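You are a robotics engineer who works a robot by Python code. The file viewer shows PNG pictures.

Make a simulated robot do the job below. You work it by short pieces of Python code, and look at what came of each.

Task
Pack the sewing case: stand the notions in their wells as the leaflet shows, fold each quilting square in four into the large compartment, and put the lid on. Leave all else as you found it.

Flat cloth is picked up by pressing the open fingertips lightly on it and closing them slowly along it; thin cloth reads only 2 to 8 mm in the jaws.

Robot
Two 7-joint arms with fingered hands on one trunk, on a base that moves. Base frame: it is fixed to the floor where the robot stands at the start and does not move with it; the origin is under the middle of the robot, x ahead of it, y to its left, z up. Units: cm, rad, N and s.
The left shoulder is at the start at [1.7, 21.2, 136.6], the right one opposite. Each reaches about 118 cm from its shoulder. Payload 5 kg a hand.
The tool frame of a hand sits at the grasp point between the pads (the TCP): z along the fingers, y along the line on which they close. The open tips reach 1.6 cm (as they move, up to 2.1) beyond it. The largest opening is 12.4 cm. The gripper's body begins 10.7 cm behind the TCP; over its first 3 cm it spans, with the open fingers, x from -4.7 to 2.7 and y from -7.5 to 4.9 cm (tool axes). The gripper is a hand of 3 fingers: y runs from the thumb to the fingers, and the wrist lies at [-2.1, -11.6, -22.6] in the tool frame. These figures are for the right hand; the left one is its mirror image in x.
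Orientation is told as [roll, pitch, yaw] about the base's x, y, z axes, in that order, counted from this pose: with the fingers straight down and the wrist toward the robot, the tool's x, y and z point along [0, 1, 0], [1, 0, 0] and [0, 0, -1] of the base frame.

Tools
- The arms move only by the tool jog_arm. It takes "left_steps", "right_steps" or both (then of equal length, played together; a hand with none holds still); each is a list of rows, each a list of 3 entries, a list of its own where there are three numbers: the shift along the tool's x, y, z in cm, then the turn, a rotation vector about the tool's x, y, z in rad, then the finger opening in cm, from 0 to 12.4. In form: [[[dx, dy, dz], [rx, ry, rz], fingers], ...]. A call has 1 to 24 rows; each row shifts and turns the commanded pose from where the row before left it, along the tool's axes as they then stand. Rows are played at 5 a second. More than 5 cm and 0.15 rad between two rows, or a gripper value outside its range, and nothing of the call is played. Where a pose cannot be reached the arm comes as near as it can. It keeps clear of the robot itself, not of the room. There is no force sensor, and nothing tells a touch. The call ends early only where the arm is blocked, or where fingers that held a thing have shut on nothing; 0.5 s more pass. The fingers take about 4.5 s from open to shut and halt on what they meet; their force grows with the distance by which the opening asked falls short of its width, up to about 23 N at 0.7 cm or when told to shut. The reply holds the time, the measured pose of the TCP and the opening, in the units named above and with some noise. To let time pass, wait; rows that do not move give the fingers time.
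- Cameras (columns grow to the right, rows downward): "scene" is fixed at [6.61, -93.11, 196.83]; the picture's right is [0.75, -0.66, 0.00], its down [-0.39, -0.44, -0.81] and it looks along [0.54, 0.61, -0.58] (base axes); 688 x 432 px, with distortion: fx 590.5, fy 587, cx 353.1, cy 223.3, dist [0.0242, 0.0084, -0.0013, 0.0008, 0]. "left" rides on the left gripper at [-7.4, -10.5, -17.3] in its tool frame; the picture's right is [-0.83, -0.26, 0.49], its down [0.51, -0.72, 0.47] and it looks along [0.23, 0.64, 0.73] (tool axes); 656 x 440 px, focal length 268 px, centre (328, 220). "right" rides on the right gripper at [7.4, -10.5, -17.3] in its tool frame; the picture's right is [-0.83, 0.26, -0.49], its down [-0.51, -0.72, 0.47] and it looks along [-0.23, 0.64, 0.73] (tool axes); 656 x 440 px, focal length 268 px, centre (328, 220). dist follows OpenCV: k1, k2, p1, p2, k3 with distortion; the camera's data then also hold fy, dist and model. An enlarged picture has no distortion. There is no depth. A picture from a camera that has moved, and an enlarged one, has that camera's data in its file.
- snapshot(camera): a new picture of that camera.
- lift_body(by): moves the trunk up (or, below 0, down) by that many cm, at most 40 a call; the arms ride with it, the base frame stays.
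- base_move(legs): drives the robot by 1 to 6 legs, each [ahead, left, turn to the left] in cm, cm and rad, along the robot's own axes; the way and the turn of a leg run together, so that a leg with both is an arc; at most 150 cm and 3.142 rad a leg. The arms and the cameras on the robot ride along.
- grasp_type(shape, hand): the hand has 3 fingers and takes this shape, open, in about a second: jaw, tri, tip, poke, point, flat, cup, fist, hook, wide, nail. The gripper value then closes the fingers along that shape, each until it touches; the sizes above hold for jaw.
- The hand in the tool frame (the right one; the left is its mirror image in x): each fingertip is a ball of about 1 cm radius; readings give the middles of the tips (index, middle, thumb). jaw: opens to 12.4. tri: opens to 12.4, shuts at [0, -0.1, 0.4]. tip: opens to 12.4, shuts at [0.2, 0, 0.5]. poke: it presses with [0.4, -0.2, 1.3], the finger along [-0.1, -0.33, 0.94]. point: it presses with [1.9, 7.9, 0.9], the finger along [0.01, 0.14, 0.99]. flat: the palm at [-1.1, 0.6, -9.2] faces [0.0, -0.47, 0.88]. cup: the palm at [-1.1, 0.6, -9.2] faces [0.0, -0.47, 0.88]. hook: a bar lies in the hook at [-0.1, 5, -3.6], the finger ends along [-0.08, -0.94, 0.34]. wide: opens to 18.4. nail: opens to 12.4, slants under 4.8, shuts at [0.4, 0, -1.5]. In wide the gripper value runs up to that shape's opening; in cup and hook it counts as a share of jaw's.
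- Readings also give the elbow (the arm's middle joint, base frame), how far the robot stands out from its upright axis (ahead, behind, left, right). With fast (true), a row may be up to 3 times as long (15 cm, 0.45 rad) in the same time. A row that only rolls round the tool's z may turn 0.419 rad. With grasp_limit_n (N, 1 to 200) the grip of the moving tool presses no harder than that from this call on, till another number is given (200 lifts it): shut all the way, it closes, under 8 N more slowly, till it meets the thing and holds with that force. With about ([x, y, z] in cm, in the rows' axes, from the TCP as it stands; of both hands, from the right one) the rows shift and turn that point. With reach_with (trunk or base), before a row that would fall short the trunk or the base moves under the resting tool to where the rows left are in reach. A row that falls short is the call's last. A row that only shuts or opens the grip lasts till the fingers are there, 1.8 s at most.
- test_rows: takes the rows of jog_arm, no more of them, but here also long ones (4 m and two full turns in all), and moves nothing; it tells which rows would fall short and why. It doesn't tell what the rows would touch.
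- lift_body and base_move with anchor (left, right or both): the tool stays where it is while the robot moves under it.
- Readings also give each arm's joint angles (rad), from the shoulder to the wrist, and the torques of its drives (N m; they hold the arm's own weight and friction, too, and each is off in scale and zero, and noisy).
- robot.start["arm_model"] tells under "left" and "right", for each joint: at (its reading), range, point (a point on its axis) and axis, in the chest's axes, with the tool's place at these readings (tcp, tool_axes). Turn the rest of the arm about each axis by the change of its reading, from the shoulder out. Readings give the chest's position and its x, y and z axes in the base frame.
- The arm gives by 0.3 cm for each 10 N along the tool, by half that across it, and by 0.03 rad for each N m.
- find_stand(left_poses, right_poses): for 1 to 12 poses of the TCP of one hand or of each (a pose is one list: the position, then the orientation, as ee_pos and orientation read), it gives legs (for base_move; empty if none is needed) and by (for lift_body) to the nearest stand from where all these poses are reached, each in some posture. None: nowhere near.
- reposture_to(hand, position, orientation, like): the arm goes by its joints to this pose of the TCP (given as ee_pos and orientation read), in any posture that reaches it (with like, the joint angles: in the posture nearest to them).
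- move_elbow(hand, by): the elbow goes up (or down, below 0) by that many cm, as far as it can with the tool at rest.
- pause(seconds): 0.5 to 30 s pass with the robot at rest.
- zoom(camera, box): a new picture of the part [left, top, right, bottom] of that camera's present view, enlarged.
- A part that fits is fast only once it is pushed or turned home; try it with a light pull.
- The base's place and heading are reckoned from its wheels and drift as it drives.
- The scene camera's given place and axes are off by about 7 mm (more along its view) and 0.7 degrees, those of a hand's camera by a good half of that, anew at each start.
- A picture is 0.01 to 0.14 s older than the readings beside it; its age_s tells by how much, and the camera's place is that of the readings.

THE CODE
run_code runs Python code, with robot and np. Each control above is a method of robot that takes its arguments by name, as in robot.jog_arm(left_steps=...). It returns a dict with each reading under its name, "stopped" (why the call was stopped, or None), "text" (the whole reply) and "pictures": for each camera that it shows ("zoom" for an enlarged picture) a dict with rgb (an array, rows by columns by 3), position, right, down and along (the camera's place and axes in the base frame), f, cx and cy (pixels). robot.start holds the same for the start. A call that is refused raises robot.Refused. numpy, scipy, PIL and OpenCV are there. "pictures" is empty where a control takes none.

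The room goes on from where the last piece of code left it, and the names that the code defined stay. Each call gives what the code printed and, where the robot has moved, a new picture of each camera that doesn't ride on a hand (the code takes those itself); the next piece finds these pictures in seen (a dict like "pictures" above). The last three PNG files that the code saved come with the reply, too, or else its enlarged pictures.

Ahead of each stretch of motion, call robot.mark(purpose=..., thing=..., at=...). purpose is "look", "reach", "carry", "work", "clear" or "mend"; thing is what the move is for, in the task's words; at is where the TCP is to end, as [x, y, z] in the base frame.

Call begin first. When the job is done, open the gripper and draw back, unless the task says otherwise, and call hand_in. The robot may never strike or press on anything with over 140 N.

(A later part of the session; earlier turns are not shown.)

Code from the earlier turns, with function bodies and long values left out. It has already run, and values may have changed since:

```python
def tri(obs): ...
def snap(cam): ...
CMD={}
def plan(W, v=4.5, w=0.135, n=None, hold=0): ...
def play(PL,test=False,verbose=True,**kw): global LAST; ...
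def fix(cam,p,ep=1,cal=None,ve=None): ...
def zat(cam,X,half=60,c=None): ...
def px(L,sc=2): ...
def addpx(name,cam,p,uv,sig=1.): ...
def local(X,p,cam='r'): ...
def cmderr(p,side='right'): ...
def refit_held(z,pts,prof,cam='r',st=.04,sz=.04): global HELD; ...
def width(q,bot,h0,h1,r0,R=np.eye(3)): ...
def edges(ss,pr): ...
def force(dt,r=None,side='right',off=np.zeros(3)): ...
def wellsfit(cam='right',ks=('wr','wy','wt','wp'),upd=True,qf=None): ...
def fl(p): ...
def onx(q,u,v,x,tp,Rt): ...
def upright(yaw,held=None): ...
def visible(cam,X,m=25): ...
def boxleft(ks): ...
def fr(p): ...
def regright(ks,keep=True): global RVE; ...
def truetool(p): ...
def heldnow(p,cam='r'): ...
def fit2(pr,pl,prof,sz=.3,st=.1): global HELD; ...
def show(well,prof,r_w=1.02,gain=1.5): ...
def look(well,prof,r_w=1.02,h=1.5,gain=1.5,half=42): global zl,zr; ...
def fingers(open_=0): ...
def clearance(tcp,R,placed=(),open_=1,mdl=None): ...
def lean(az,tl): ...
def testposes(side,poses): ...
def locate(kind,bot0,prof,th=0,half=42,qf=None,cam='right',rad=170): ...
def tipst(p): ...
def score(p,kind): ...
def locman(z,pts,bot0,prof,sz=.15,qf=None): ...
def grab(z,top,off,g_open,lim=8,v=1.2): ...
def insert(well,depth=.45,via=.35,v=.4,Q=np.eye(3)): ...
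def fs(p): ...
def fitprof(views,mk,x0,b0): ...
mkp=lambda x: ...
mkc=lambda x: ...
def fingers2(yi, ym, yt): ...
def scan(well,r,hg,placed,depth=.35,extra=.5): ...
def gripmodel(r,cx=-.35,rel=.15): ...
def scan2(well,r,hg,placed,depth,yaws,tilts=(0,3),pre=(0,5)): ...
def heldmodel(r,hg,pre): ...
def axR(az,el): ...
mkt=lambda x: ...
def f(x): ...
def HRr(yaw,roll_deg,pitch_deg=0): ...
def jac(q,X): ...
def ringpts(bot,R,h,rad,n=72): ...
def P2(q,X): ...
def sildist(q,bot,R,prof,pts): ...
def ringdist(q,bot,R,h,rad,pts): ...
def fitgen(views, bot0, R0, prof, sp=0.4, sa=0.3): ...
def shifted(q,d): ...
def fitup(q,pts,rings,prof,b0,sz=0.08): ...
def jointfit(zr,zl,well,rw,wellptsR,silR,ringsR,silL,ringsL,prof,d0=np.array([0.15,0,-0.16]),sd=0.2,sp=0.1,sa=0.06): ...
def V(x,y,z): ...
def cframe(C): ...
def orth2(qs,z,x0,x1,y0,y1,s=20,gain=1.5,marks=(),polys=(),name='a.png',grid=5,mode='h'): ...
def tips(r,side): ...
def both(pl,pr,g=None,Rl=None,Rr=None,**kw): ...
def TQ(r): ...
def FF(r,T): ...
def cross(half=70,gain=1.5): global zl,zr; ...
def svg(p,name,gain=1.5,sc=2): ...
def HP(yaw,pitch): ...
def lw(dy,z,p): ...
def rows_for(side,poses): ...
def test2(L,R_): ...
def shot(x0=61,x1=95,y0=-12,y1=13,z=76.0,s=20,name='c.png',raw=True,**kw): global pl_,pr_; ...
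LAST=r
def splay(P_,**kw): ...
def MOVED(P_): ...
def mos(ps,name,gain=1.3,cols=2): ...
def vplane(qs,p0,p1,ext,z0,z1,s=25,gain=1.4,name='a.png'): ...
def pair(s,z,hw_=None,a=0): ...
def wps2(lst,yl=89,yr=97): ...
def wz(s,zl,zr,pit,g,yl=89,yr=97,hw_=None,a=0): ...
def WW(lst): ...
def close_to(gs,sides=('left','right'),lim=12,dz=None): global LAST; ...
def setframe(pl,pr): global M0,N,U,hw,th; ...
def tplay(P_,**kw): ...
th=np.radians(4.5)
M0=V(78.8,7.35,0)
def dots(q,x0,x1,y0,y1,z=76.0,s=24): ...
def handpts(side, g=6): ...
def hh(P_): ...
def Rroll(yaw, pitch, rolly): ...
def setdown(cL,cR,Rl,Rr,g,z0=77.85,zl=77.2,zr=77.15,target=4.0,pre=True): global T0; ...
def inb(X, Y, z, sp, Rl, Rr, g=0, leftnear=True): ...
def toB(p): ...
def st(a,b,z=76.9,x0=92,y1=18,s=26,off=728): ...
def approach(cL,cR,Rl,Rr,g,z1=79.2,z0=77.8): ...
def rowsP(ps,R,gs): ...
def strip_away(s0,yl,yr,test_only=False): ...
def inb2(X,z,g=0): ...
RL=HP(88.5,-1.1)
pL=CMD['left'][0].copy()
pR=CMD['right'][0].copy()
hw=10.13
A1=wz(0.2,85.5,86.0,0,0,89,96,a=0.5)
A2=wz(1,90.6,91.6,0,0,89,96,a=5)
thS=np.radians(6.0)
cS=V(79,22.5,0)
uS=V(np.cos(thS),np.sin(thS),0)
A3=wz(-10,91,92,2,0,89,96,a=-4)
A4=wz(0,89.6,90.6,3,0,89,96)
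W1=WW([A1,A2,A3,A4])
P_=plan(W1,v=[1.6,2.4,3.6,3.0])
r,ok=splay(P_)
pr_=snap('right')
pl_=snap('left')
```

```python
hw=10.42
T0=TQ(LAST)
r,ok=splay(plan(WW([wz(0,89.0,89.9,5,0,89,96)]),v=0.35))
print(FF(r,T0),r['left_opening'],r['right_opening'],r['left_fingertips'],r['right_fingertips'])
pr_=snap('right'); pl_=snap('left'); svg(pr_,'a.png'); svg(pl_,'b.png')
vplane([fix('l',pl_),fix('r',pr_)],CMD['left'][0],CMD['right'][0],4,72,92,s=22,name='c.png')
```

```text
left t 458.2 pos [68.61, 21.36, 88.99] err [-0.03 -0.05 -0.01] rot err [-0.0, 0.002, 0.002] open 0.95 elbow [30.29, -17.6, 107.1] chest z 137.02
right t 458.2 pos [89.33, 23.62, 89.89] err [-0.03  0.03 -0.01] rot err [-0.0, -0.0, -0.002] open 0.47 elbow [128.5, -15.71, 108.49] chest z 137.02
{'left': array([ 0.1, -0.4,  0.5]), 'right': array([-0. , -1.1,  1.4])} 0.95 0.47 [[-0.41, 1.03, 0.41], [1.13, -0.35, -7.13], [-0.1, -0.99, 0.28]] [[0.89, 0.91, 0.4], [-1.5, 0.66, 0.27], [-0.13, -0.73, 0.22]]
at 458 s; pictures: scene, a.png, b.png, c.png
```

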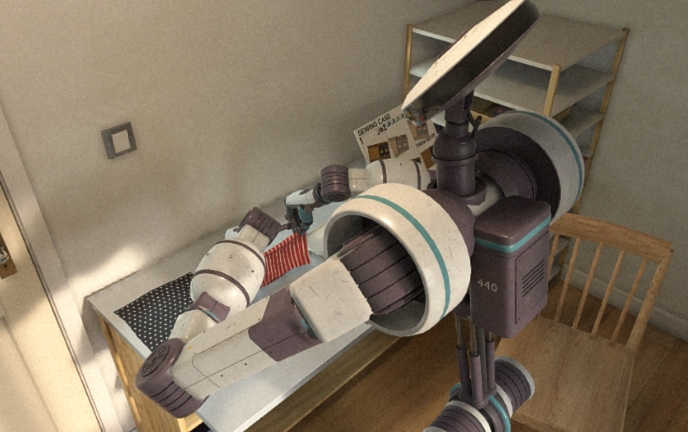

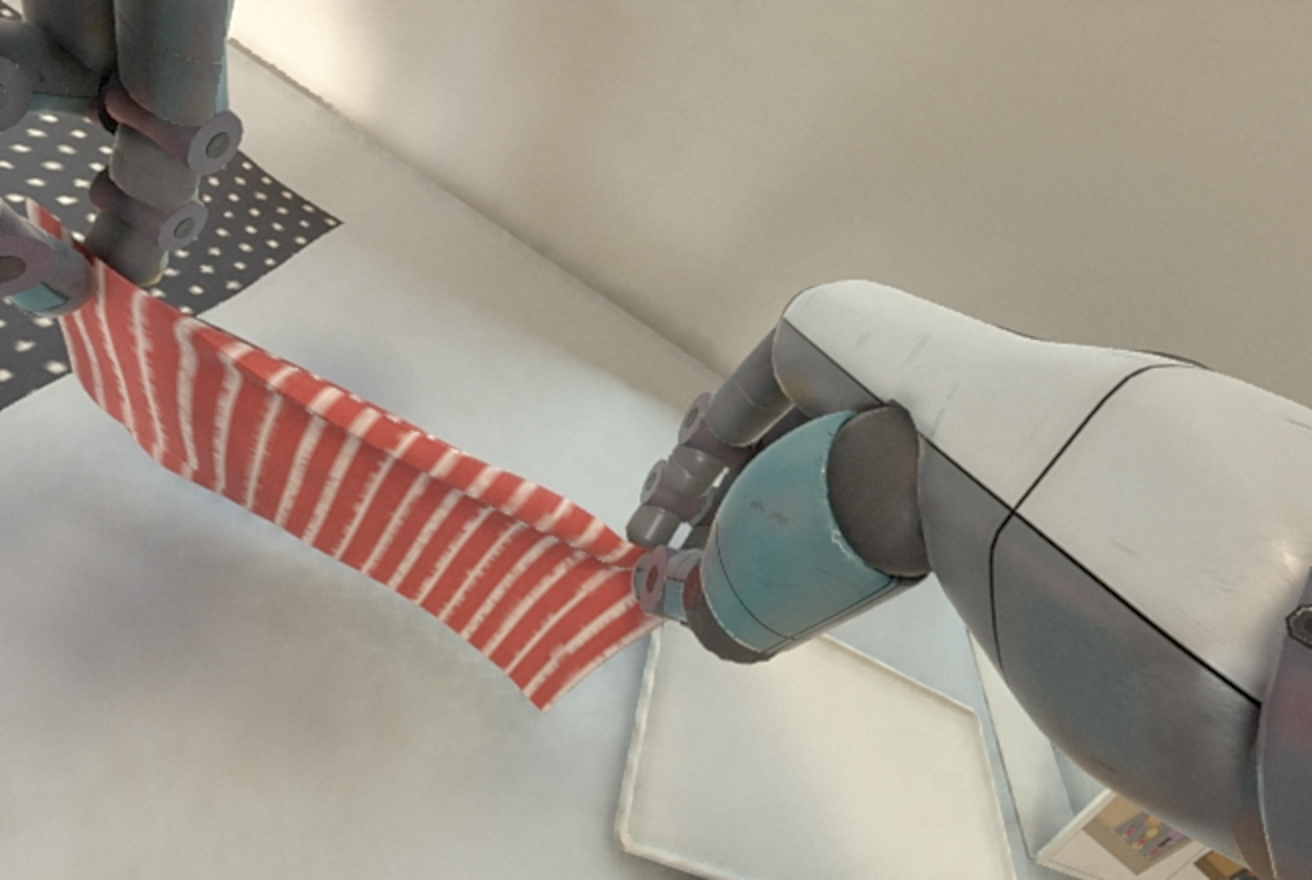

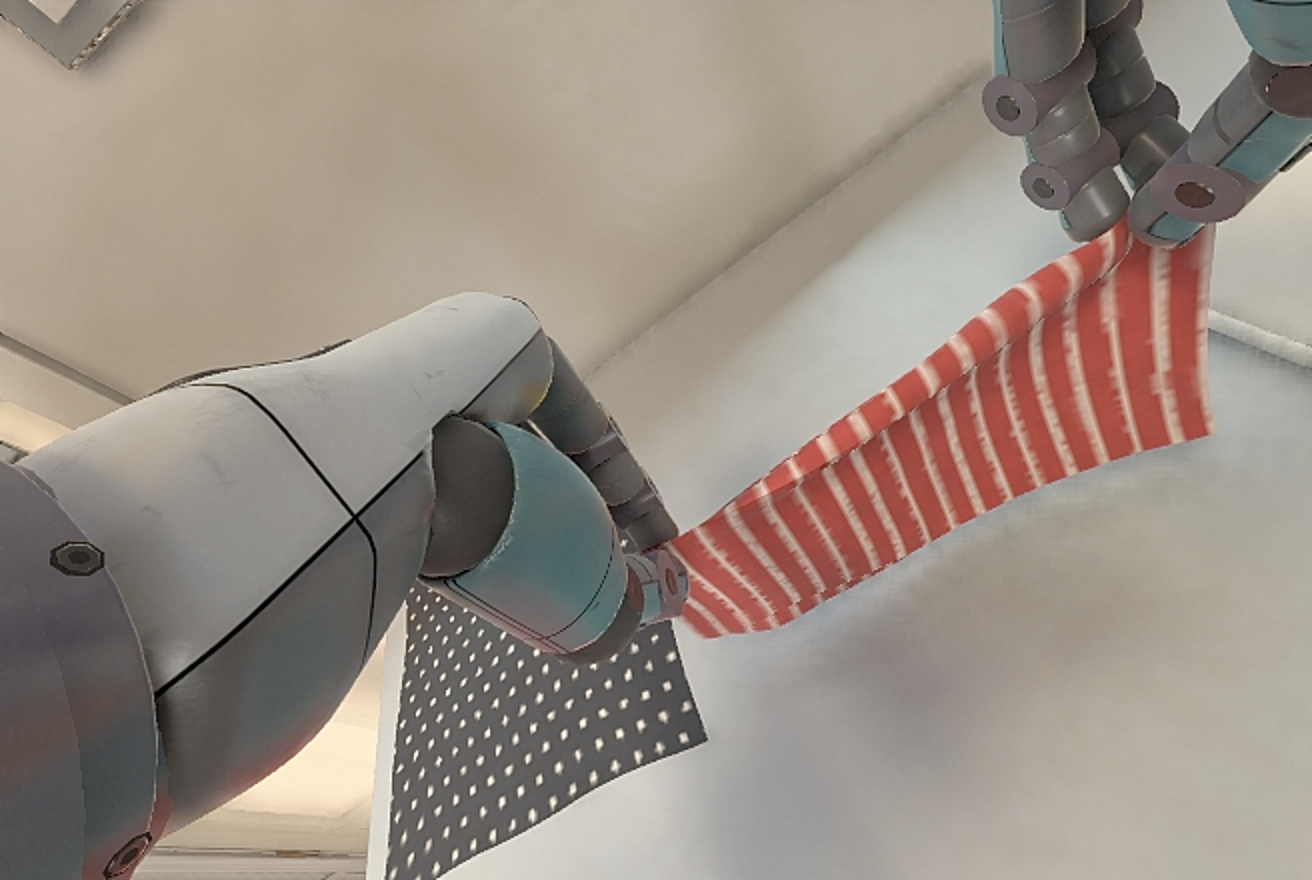

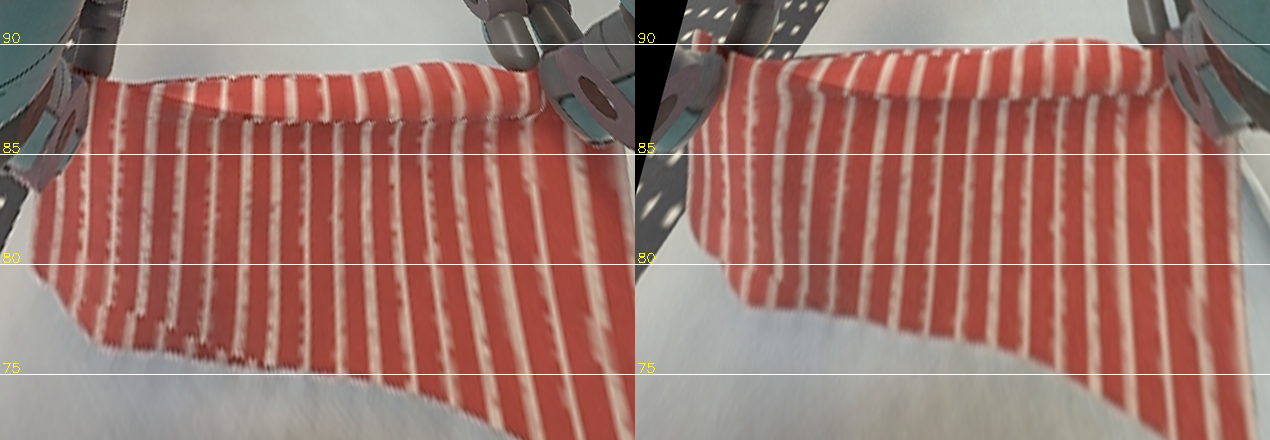

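```python
ql,qr=fix('l',pl_),fix('r',pr_)
print('R corner',tri([(qr,543/2,710/2),(ql,1213/2,433/2)]))
print('L',tri([(qr,100/2,405/2),(ql,705/2,637/2)]))
print('L2',tri([(qr,160/2,463/2),(ql,778/2,628/2)]))
z1=zat('right',V(72,21.7,78),half=55); z2=zat('left',V(87,22.5,78),half=55)
zs=zat('scene',V(80,22,83),half=35)
svg(z1,'a.png',1.2); svg(z2,'b.png',1.2); svg(zs,'c.png',1.3)
```

```text
R corner (array([90.78, 20.55, 77.18]), [0.38, 0.38])
L (array([64.47, 23.34, 75.56]), [0.11, 0.11])
L2 (array([69.07, 21.7 , 76.64]), [0.41, 0.41])
at 459 s; pictures: a.png, b.png, c.png
```

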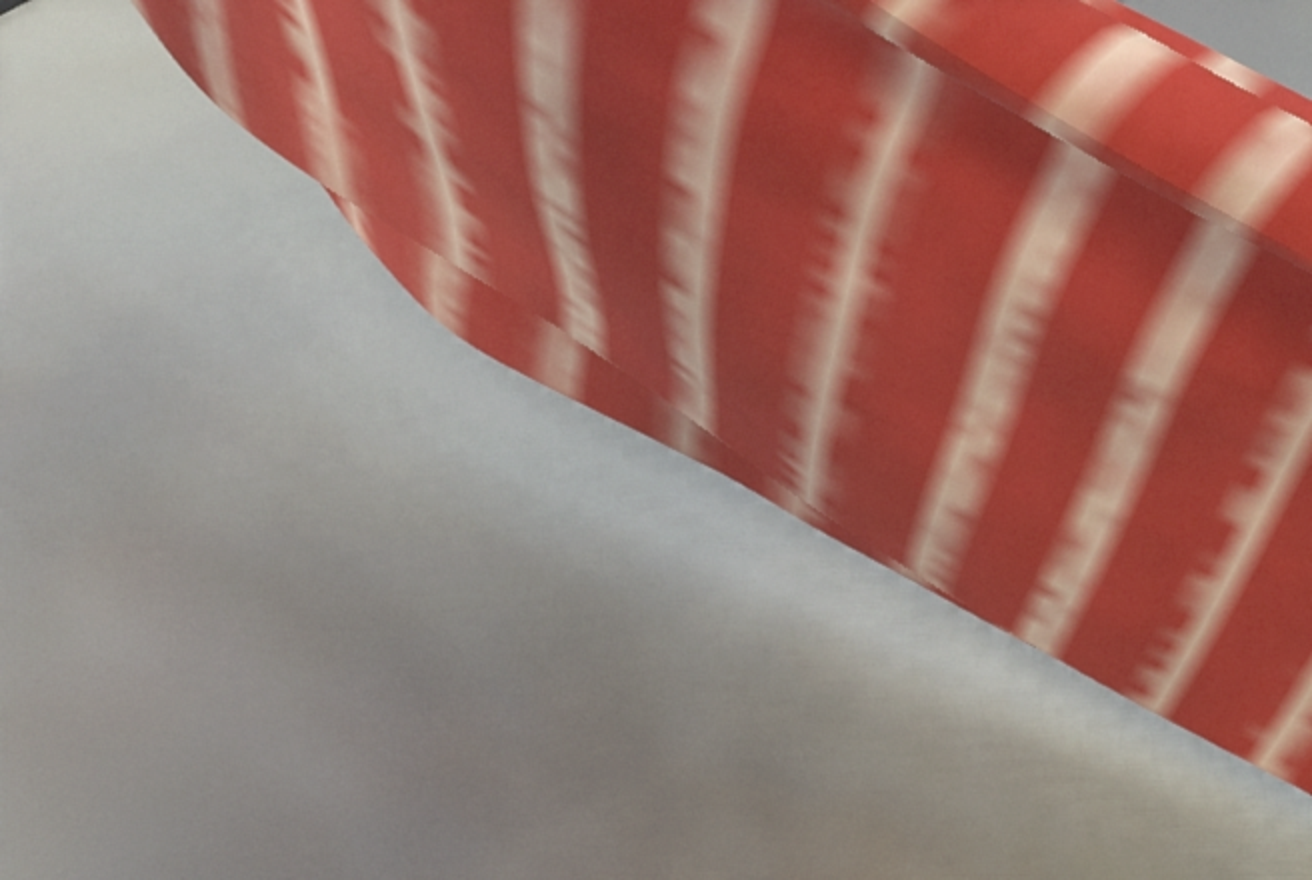

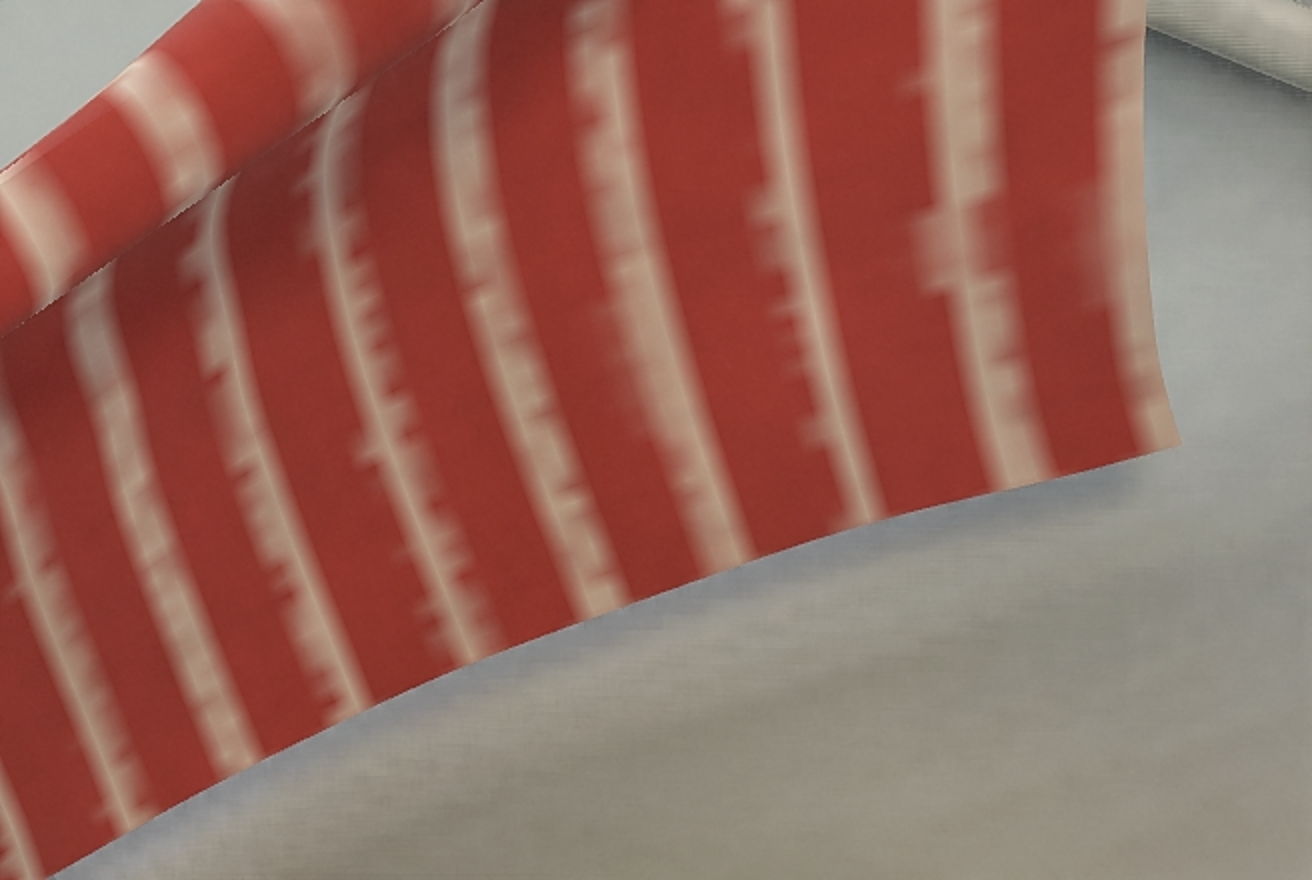

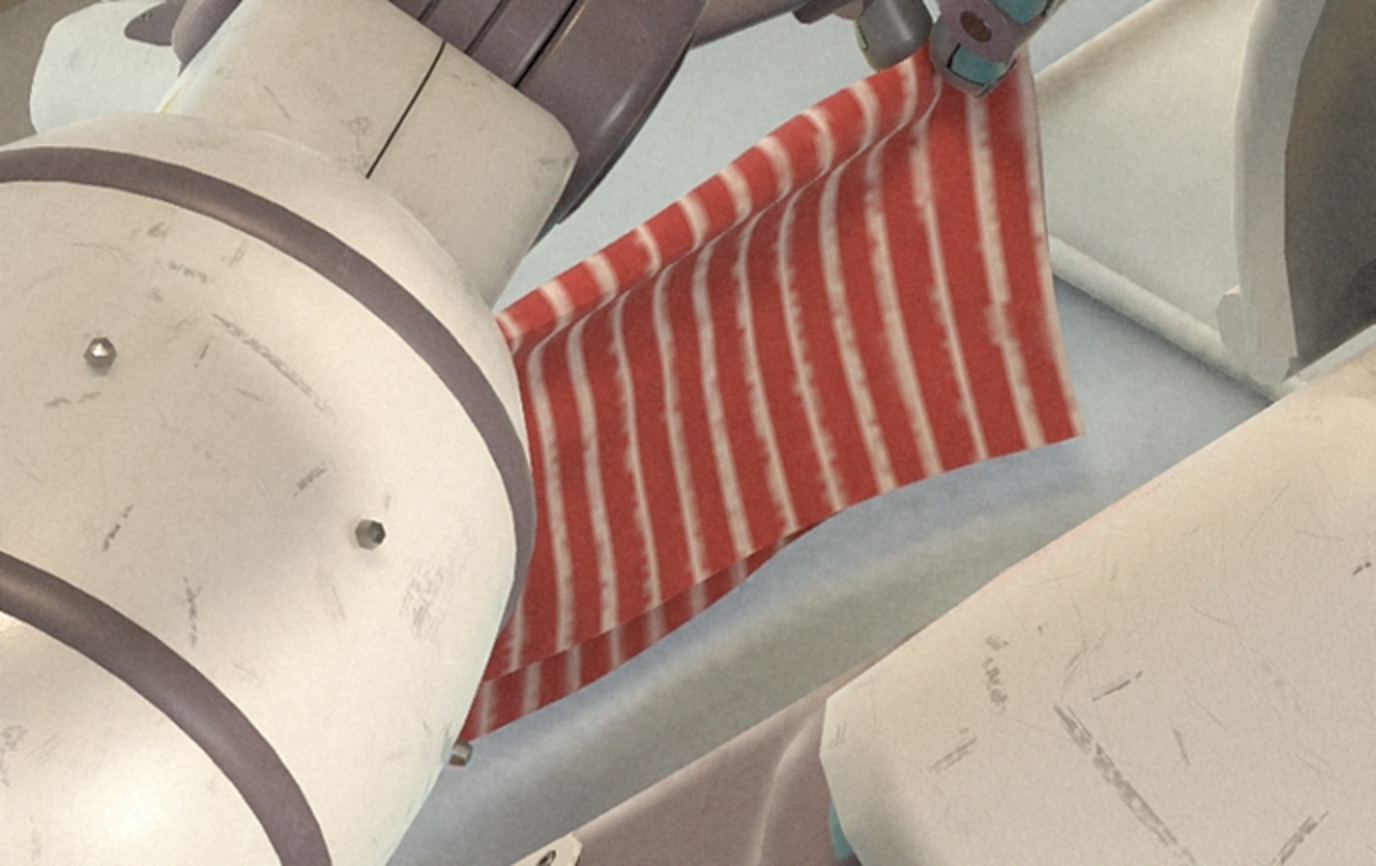

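```python
for yy in (32.5,30,28):
    print(yy)
    test2([(V(78,yy,83),Rroll(40,0,0),6),(V(78,yy,77.1),Rroll(6,-0.3,-8),6),(V(78,yy,90),Rroll(6,-0.3,-8),0)],[(V(90,yy-7,85),Rroll(150,0,0),6),(V(78.8,yy-7.3,77.1),Rroll(186,-0.3,0),6),(V(78.8,yy-7.3,90),Rroll(186,-0.3,0),0)])
```

```text
32.5
every row is in reach
30
every row is in reach
28
every row is in reach
at 459 s; pictures: scene
```

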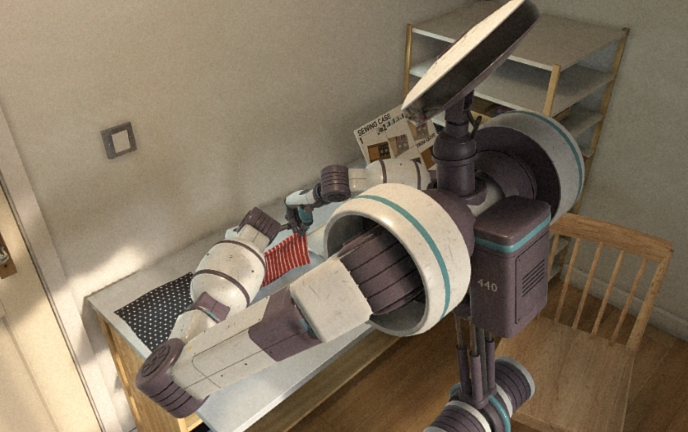

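```python
W2=WW([wz(-0.5,88.2,88.6,-4,0,89,96),wz(2.8,85.3,85.7,-9,0,89,96),wz(9.6,79.5,79.6,-15,0,89,96),wz(11.5,78.4,78.4,-15,0,89,96)])
robot.mark(purpose='work',thing='red quilting square',at=[round(float(x),1) for x in W2['right'][-1][0]])
P_=plan(W2,v=[1.0,1.6,2.0,1.2]); print(len(P_['left'][0]),hh(P_))
r,ok=tplay(P_)
shot(61,97,12,42,z=76.0,s=18)
```

```text
12 [1.5, 1.3, 1.2, 1.1, 1.1, 1.0, 1.0, 0.9, 0.9, 0.8, 0.8, 0.8]
left t 462.0 pos [67.43, 32.86, 78.38] err [-0.01  0.01 -0.02] rot err [0.001, -0.0, 0.002] open 0.95 elbow [40.89, -9.2, 108.29] chest z 137.01
right t 462.0 pos [88.17, 35.02, 78.41] err [ 0.01 -0.01  0.01] rot err [0.001, 0.004, 0.002] open 0.47 elbow [115.89, -6.39, 107.9] chest z 137.01
at 462 s; pictures: scene, a.png, b.png, c.png
```

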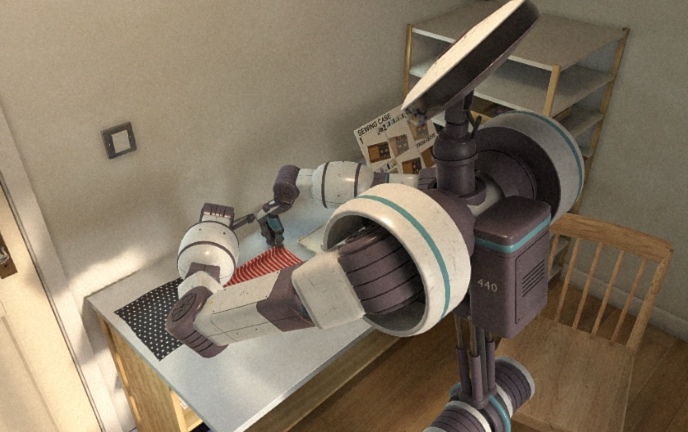

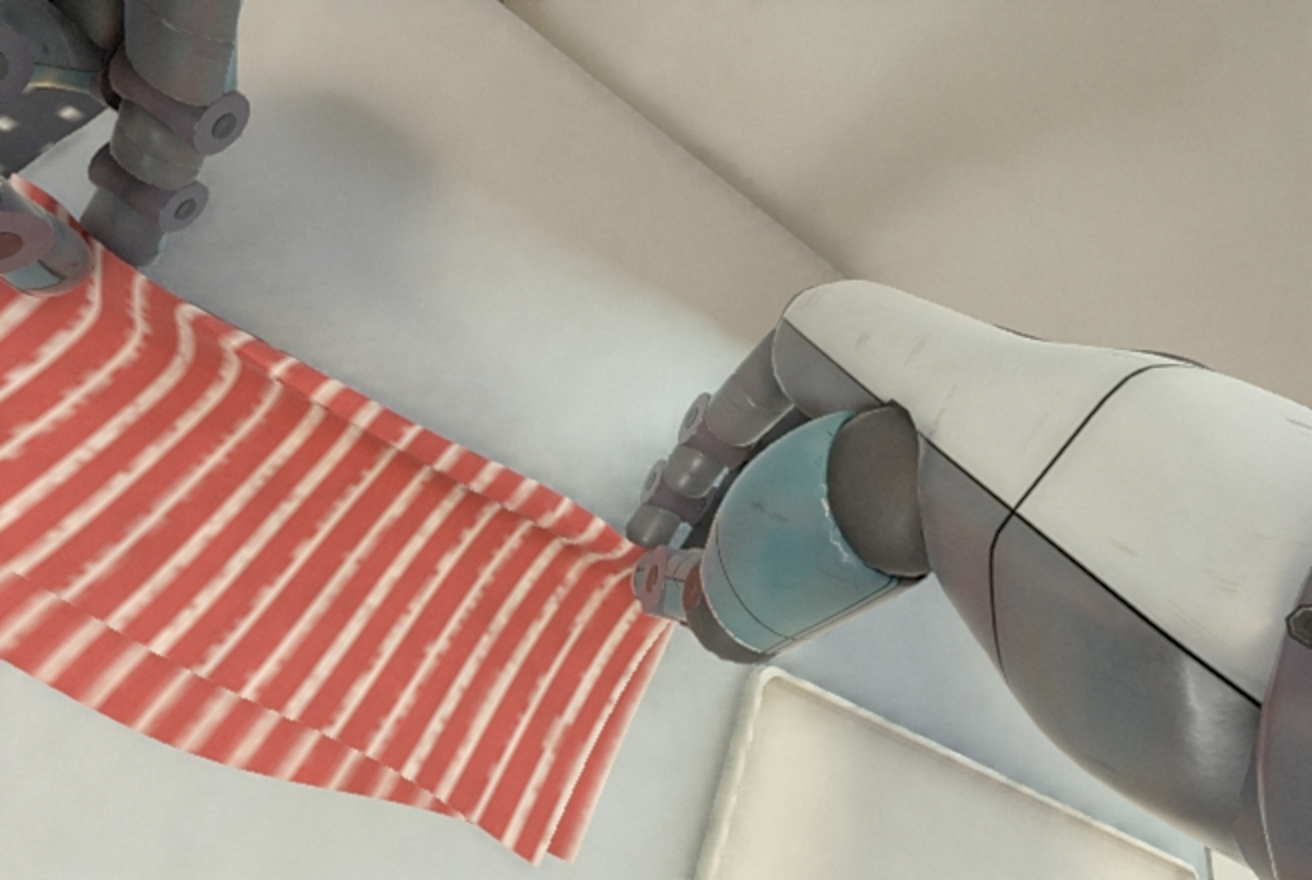

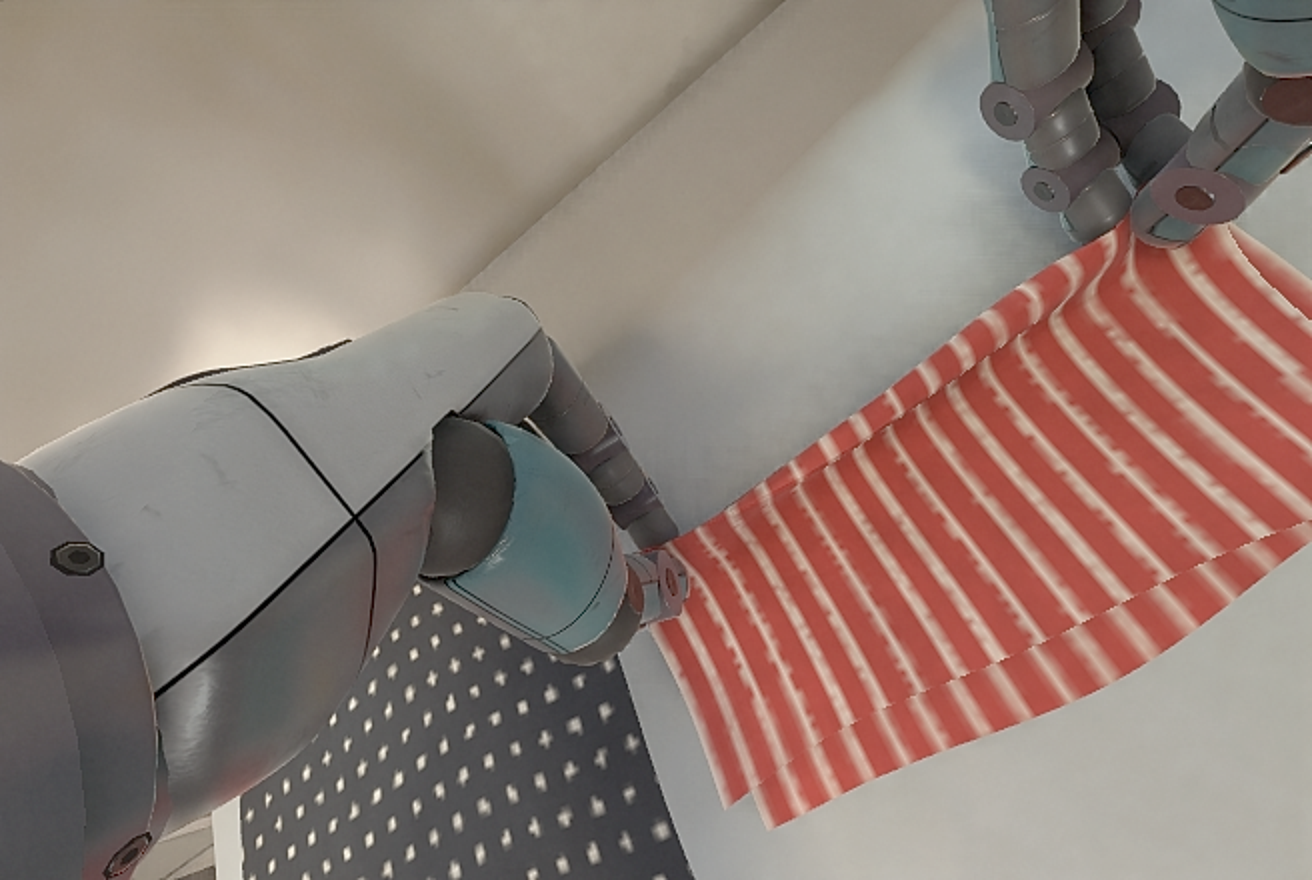

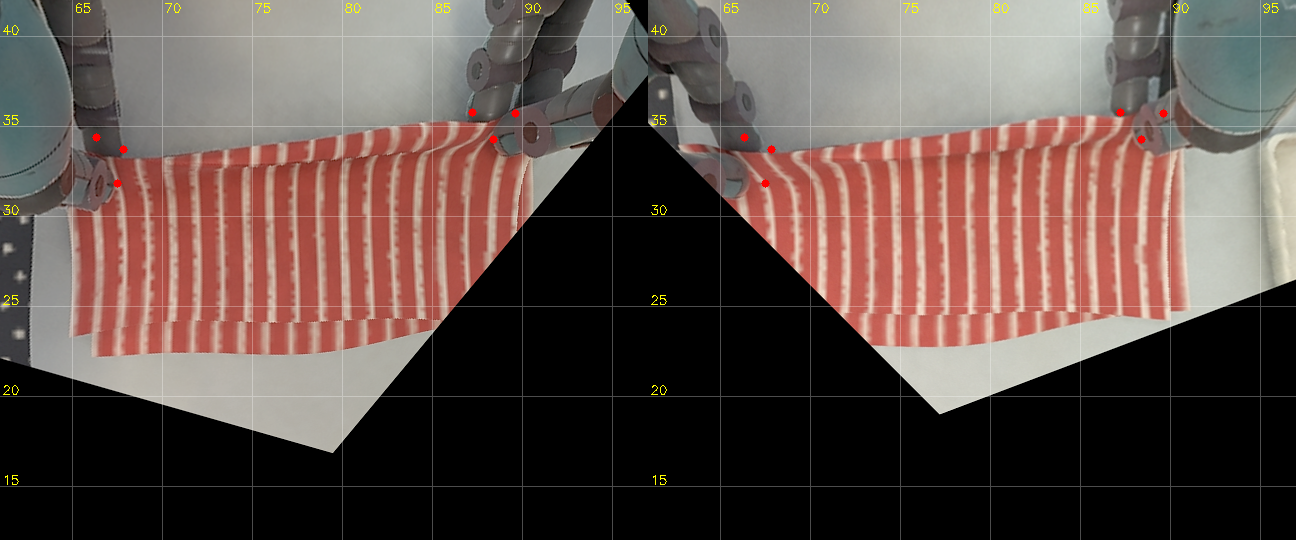

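```python
robot.mark(purpose='clear',thing='red quilting square',at=[87.9,36,81])
W3=WW([wz(11.9,78.2,78.2,-15,1.3,89,96),wz(12.7,78.1,78.1,-15,2.4,89,96),wz(14.2,78.3,78.3,-13,2.4,89,96),wz(14.2,81.5,81.5,-6,3.0,85,100)])
P_=plan(W3,v=[0.4,0.4,0.8,1.6]); print(len(P_['left'][0]),hh(P_))
r,ok=tplay(P_)
shot(61,97,12,42,z=76.2,s=18)
```

```text
9 [0.8, 0.8, 0.8, 0.8, 0.9, 0.9, 1.4, 2.1, 2.5]
left t 464.4 pos [67.07, 35.57, 81.43] err [-0.08  0.04 -0.07] rot err [-0.002, 0.002, 0.001] open 2.75 elbow [38.92, -9.51, 108.98] chest z 136.98
right t 464.4 pos [87.9, 37.76, 81.47] err [ 0.02  0.05 -0.03] rot err [-0.001, -0.002, 0.004] open 2.83 elbow [117.49, -6.61, 108.62] chest z 136.98
at 464 s; pictures: scene, a.png, b.png, c.png
```

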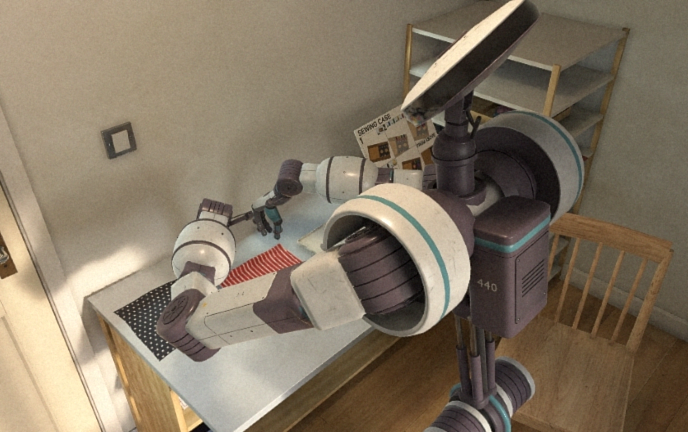

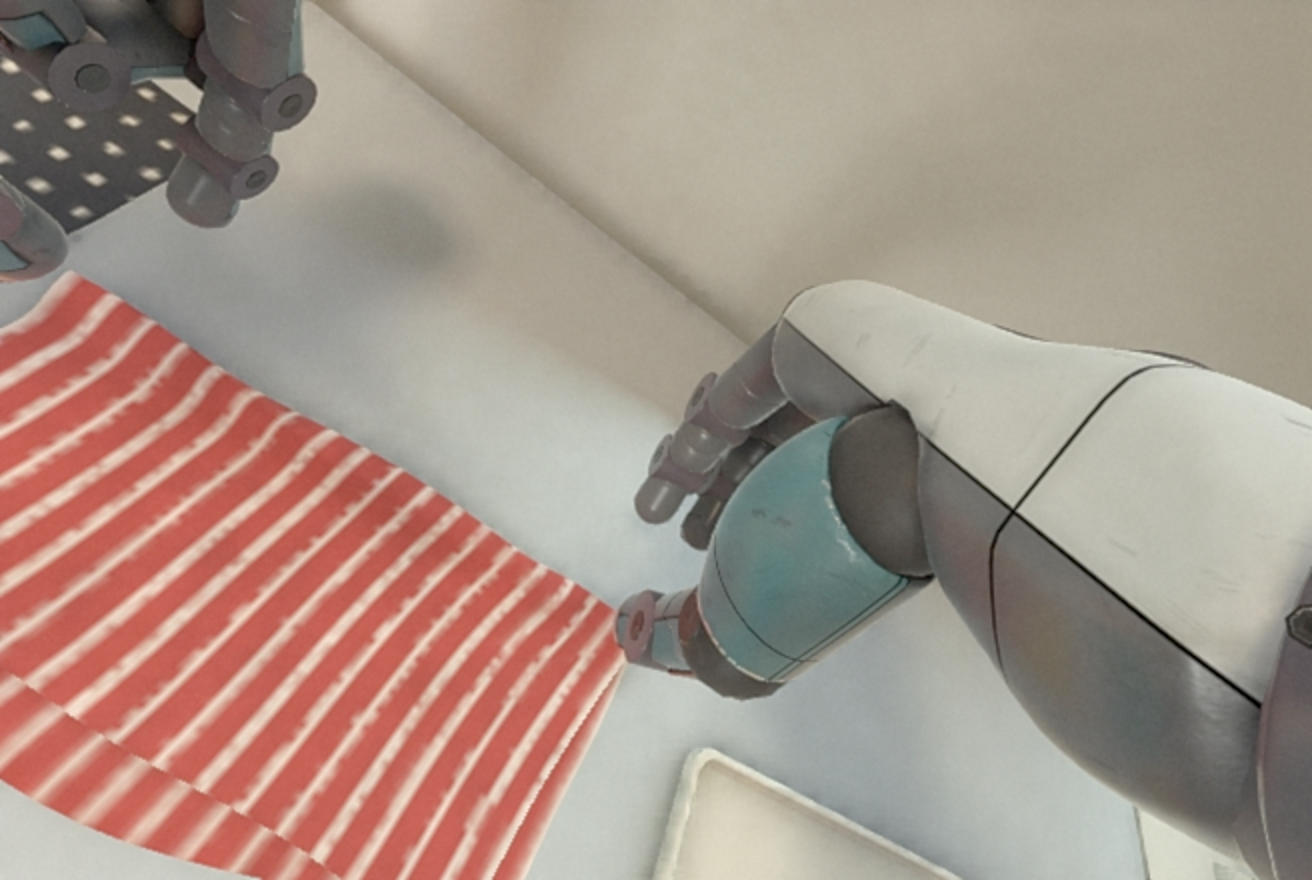

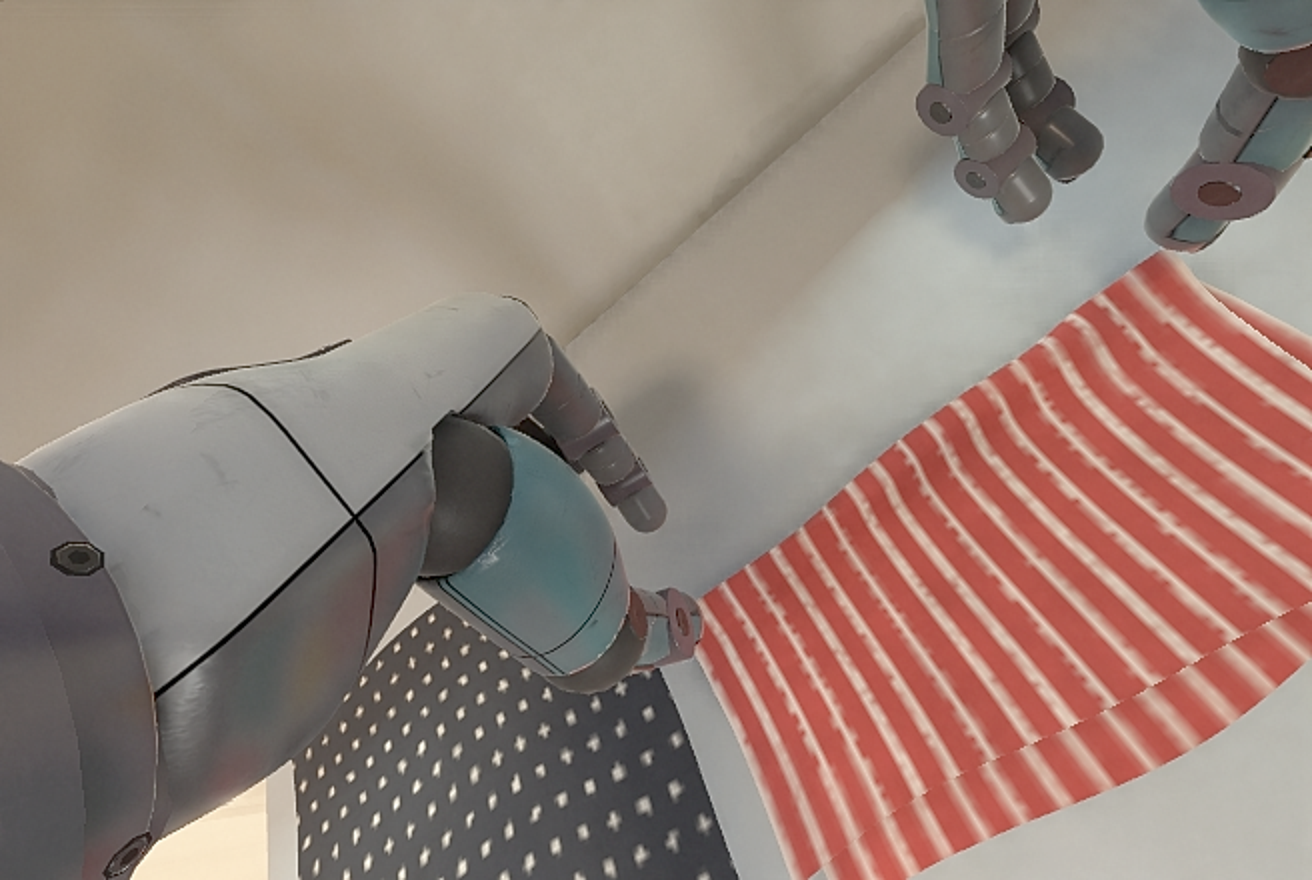

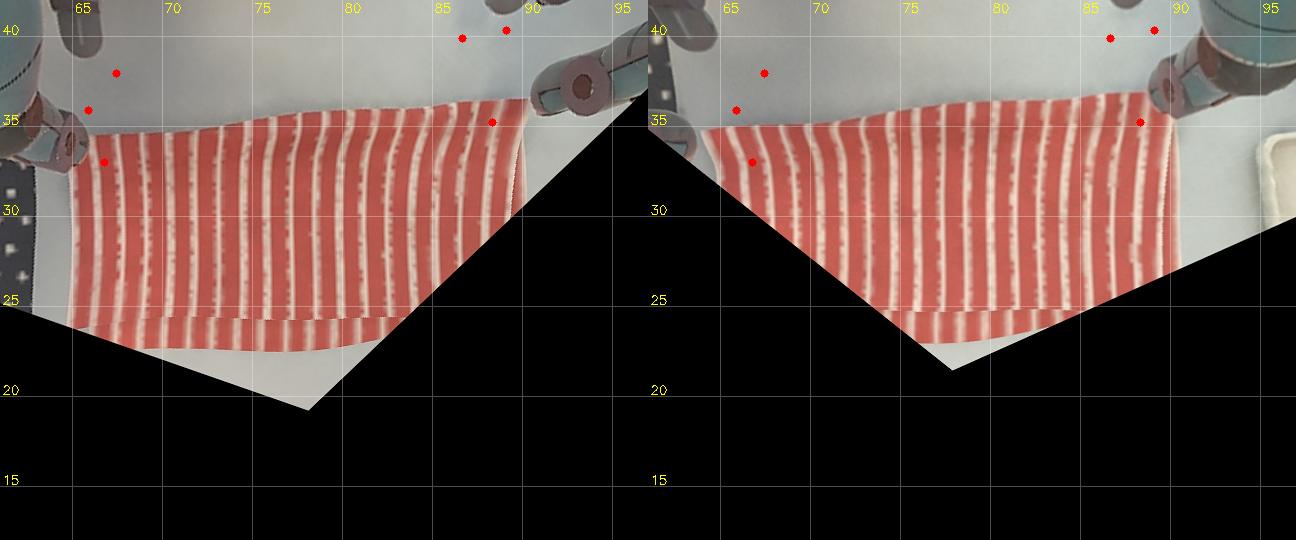

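```python
ya=3.0; g=6.0
RL2=Rroll(ya,-0.3,-8); RR2=Rroll(ya+180,-0.3,0)
cL=V(77.45,33.9,0); cR=V(77.8,26.9,0)
W={'left':[(V(68.5,34.8,83),HP(55,-2),4.0),(V(73,34.2,82),Rroll(18,0,-6),5.2),(cL+V(0,0,80.0),RL2,g)],
   'right':[(V(87,32,83),HP(134,-2),4.0),(V(82.5,27.3,82),HP(170,0),5.2),(cR+V(0,0,80.0),RR2,g)]}
P_=plan(W,v=[3.0,3.0,2.2]); print(len(P_['left'][0]),hh(P_))
play(P_,test=True)
```

```text
13 [3.5, 5.8, 8.3, 8.9, 7.8, 5.7, 4.0, 2.3, 1.9, 2.5, 1.4, 1.1, 1.3]
every row is in reach
left fingertips at the last pose, as now bent (base frame): [[80.0, 33.8, 79.5], [77.0, 35.9, 85.4], [74.8, 33.7, 79.6]]
right fingertips at the last pose, as now bent (base frame): [[75.4, 25.9, 79.5], [75.3, 28.4, 79.5], [80.4, 27.1, 79.6]]
at 464 s; pictures: scene
```

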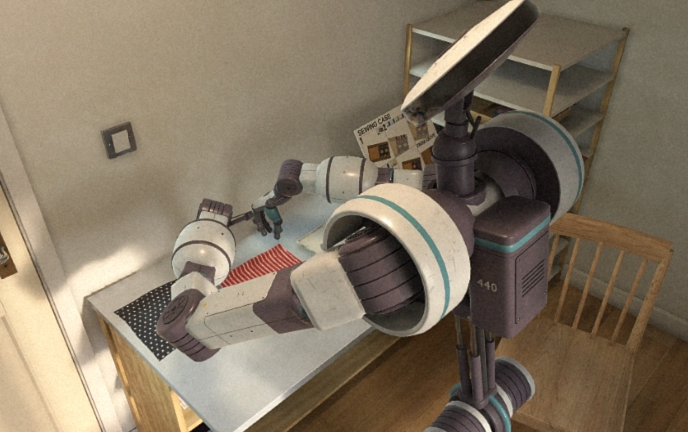

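```python
robot.mark(purpose='reach',thing='red quilting square',at=[77.8,26.9,77.2])
r,ok=splay(P_)
shot(61,97,16,42,z=76.2,s=18)
```

```text
left t 467.5 pos [77.4, 33.9, 80.01] err [-0.05  0.    0.01] rot err [-0.001, -0.0, -0.002] open 5.8 elbow [53.7, -2.32, 114.2] chest z 137.01
right t 467.5 pos [77.76, 26.88, 80.04] err [-0.04 -0.02  0.04] rot err [0.002, 0.005, -0.002] open 5.83 elbow [115.91, -5.11, 109.6] chest z 137.01
at 468 s; pictures: scene, a.png, b.png, c.png
```

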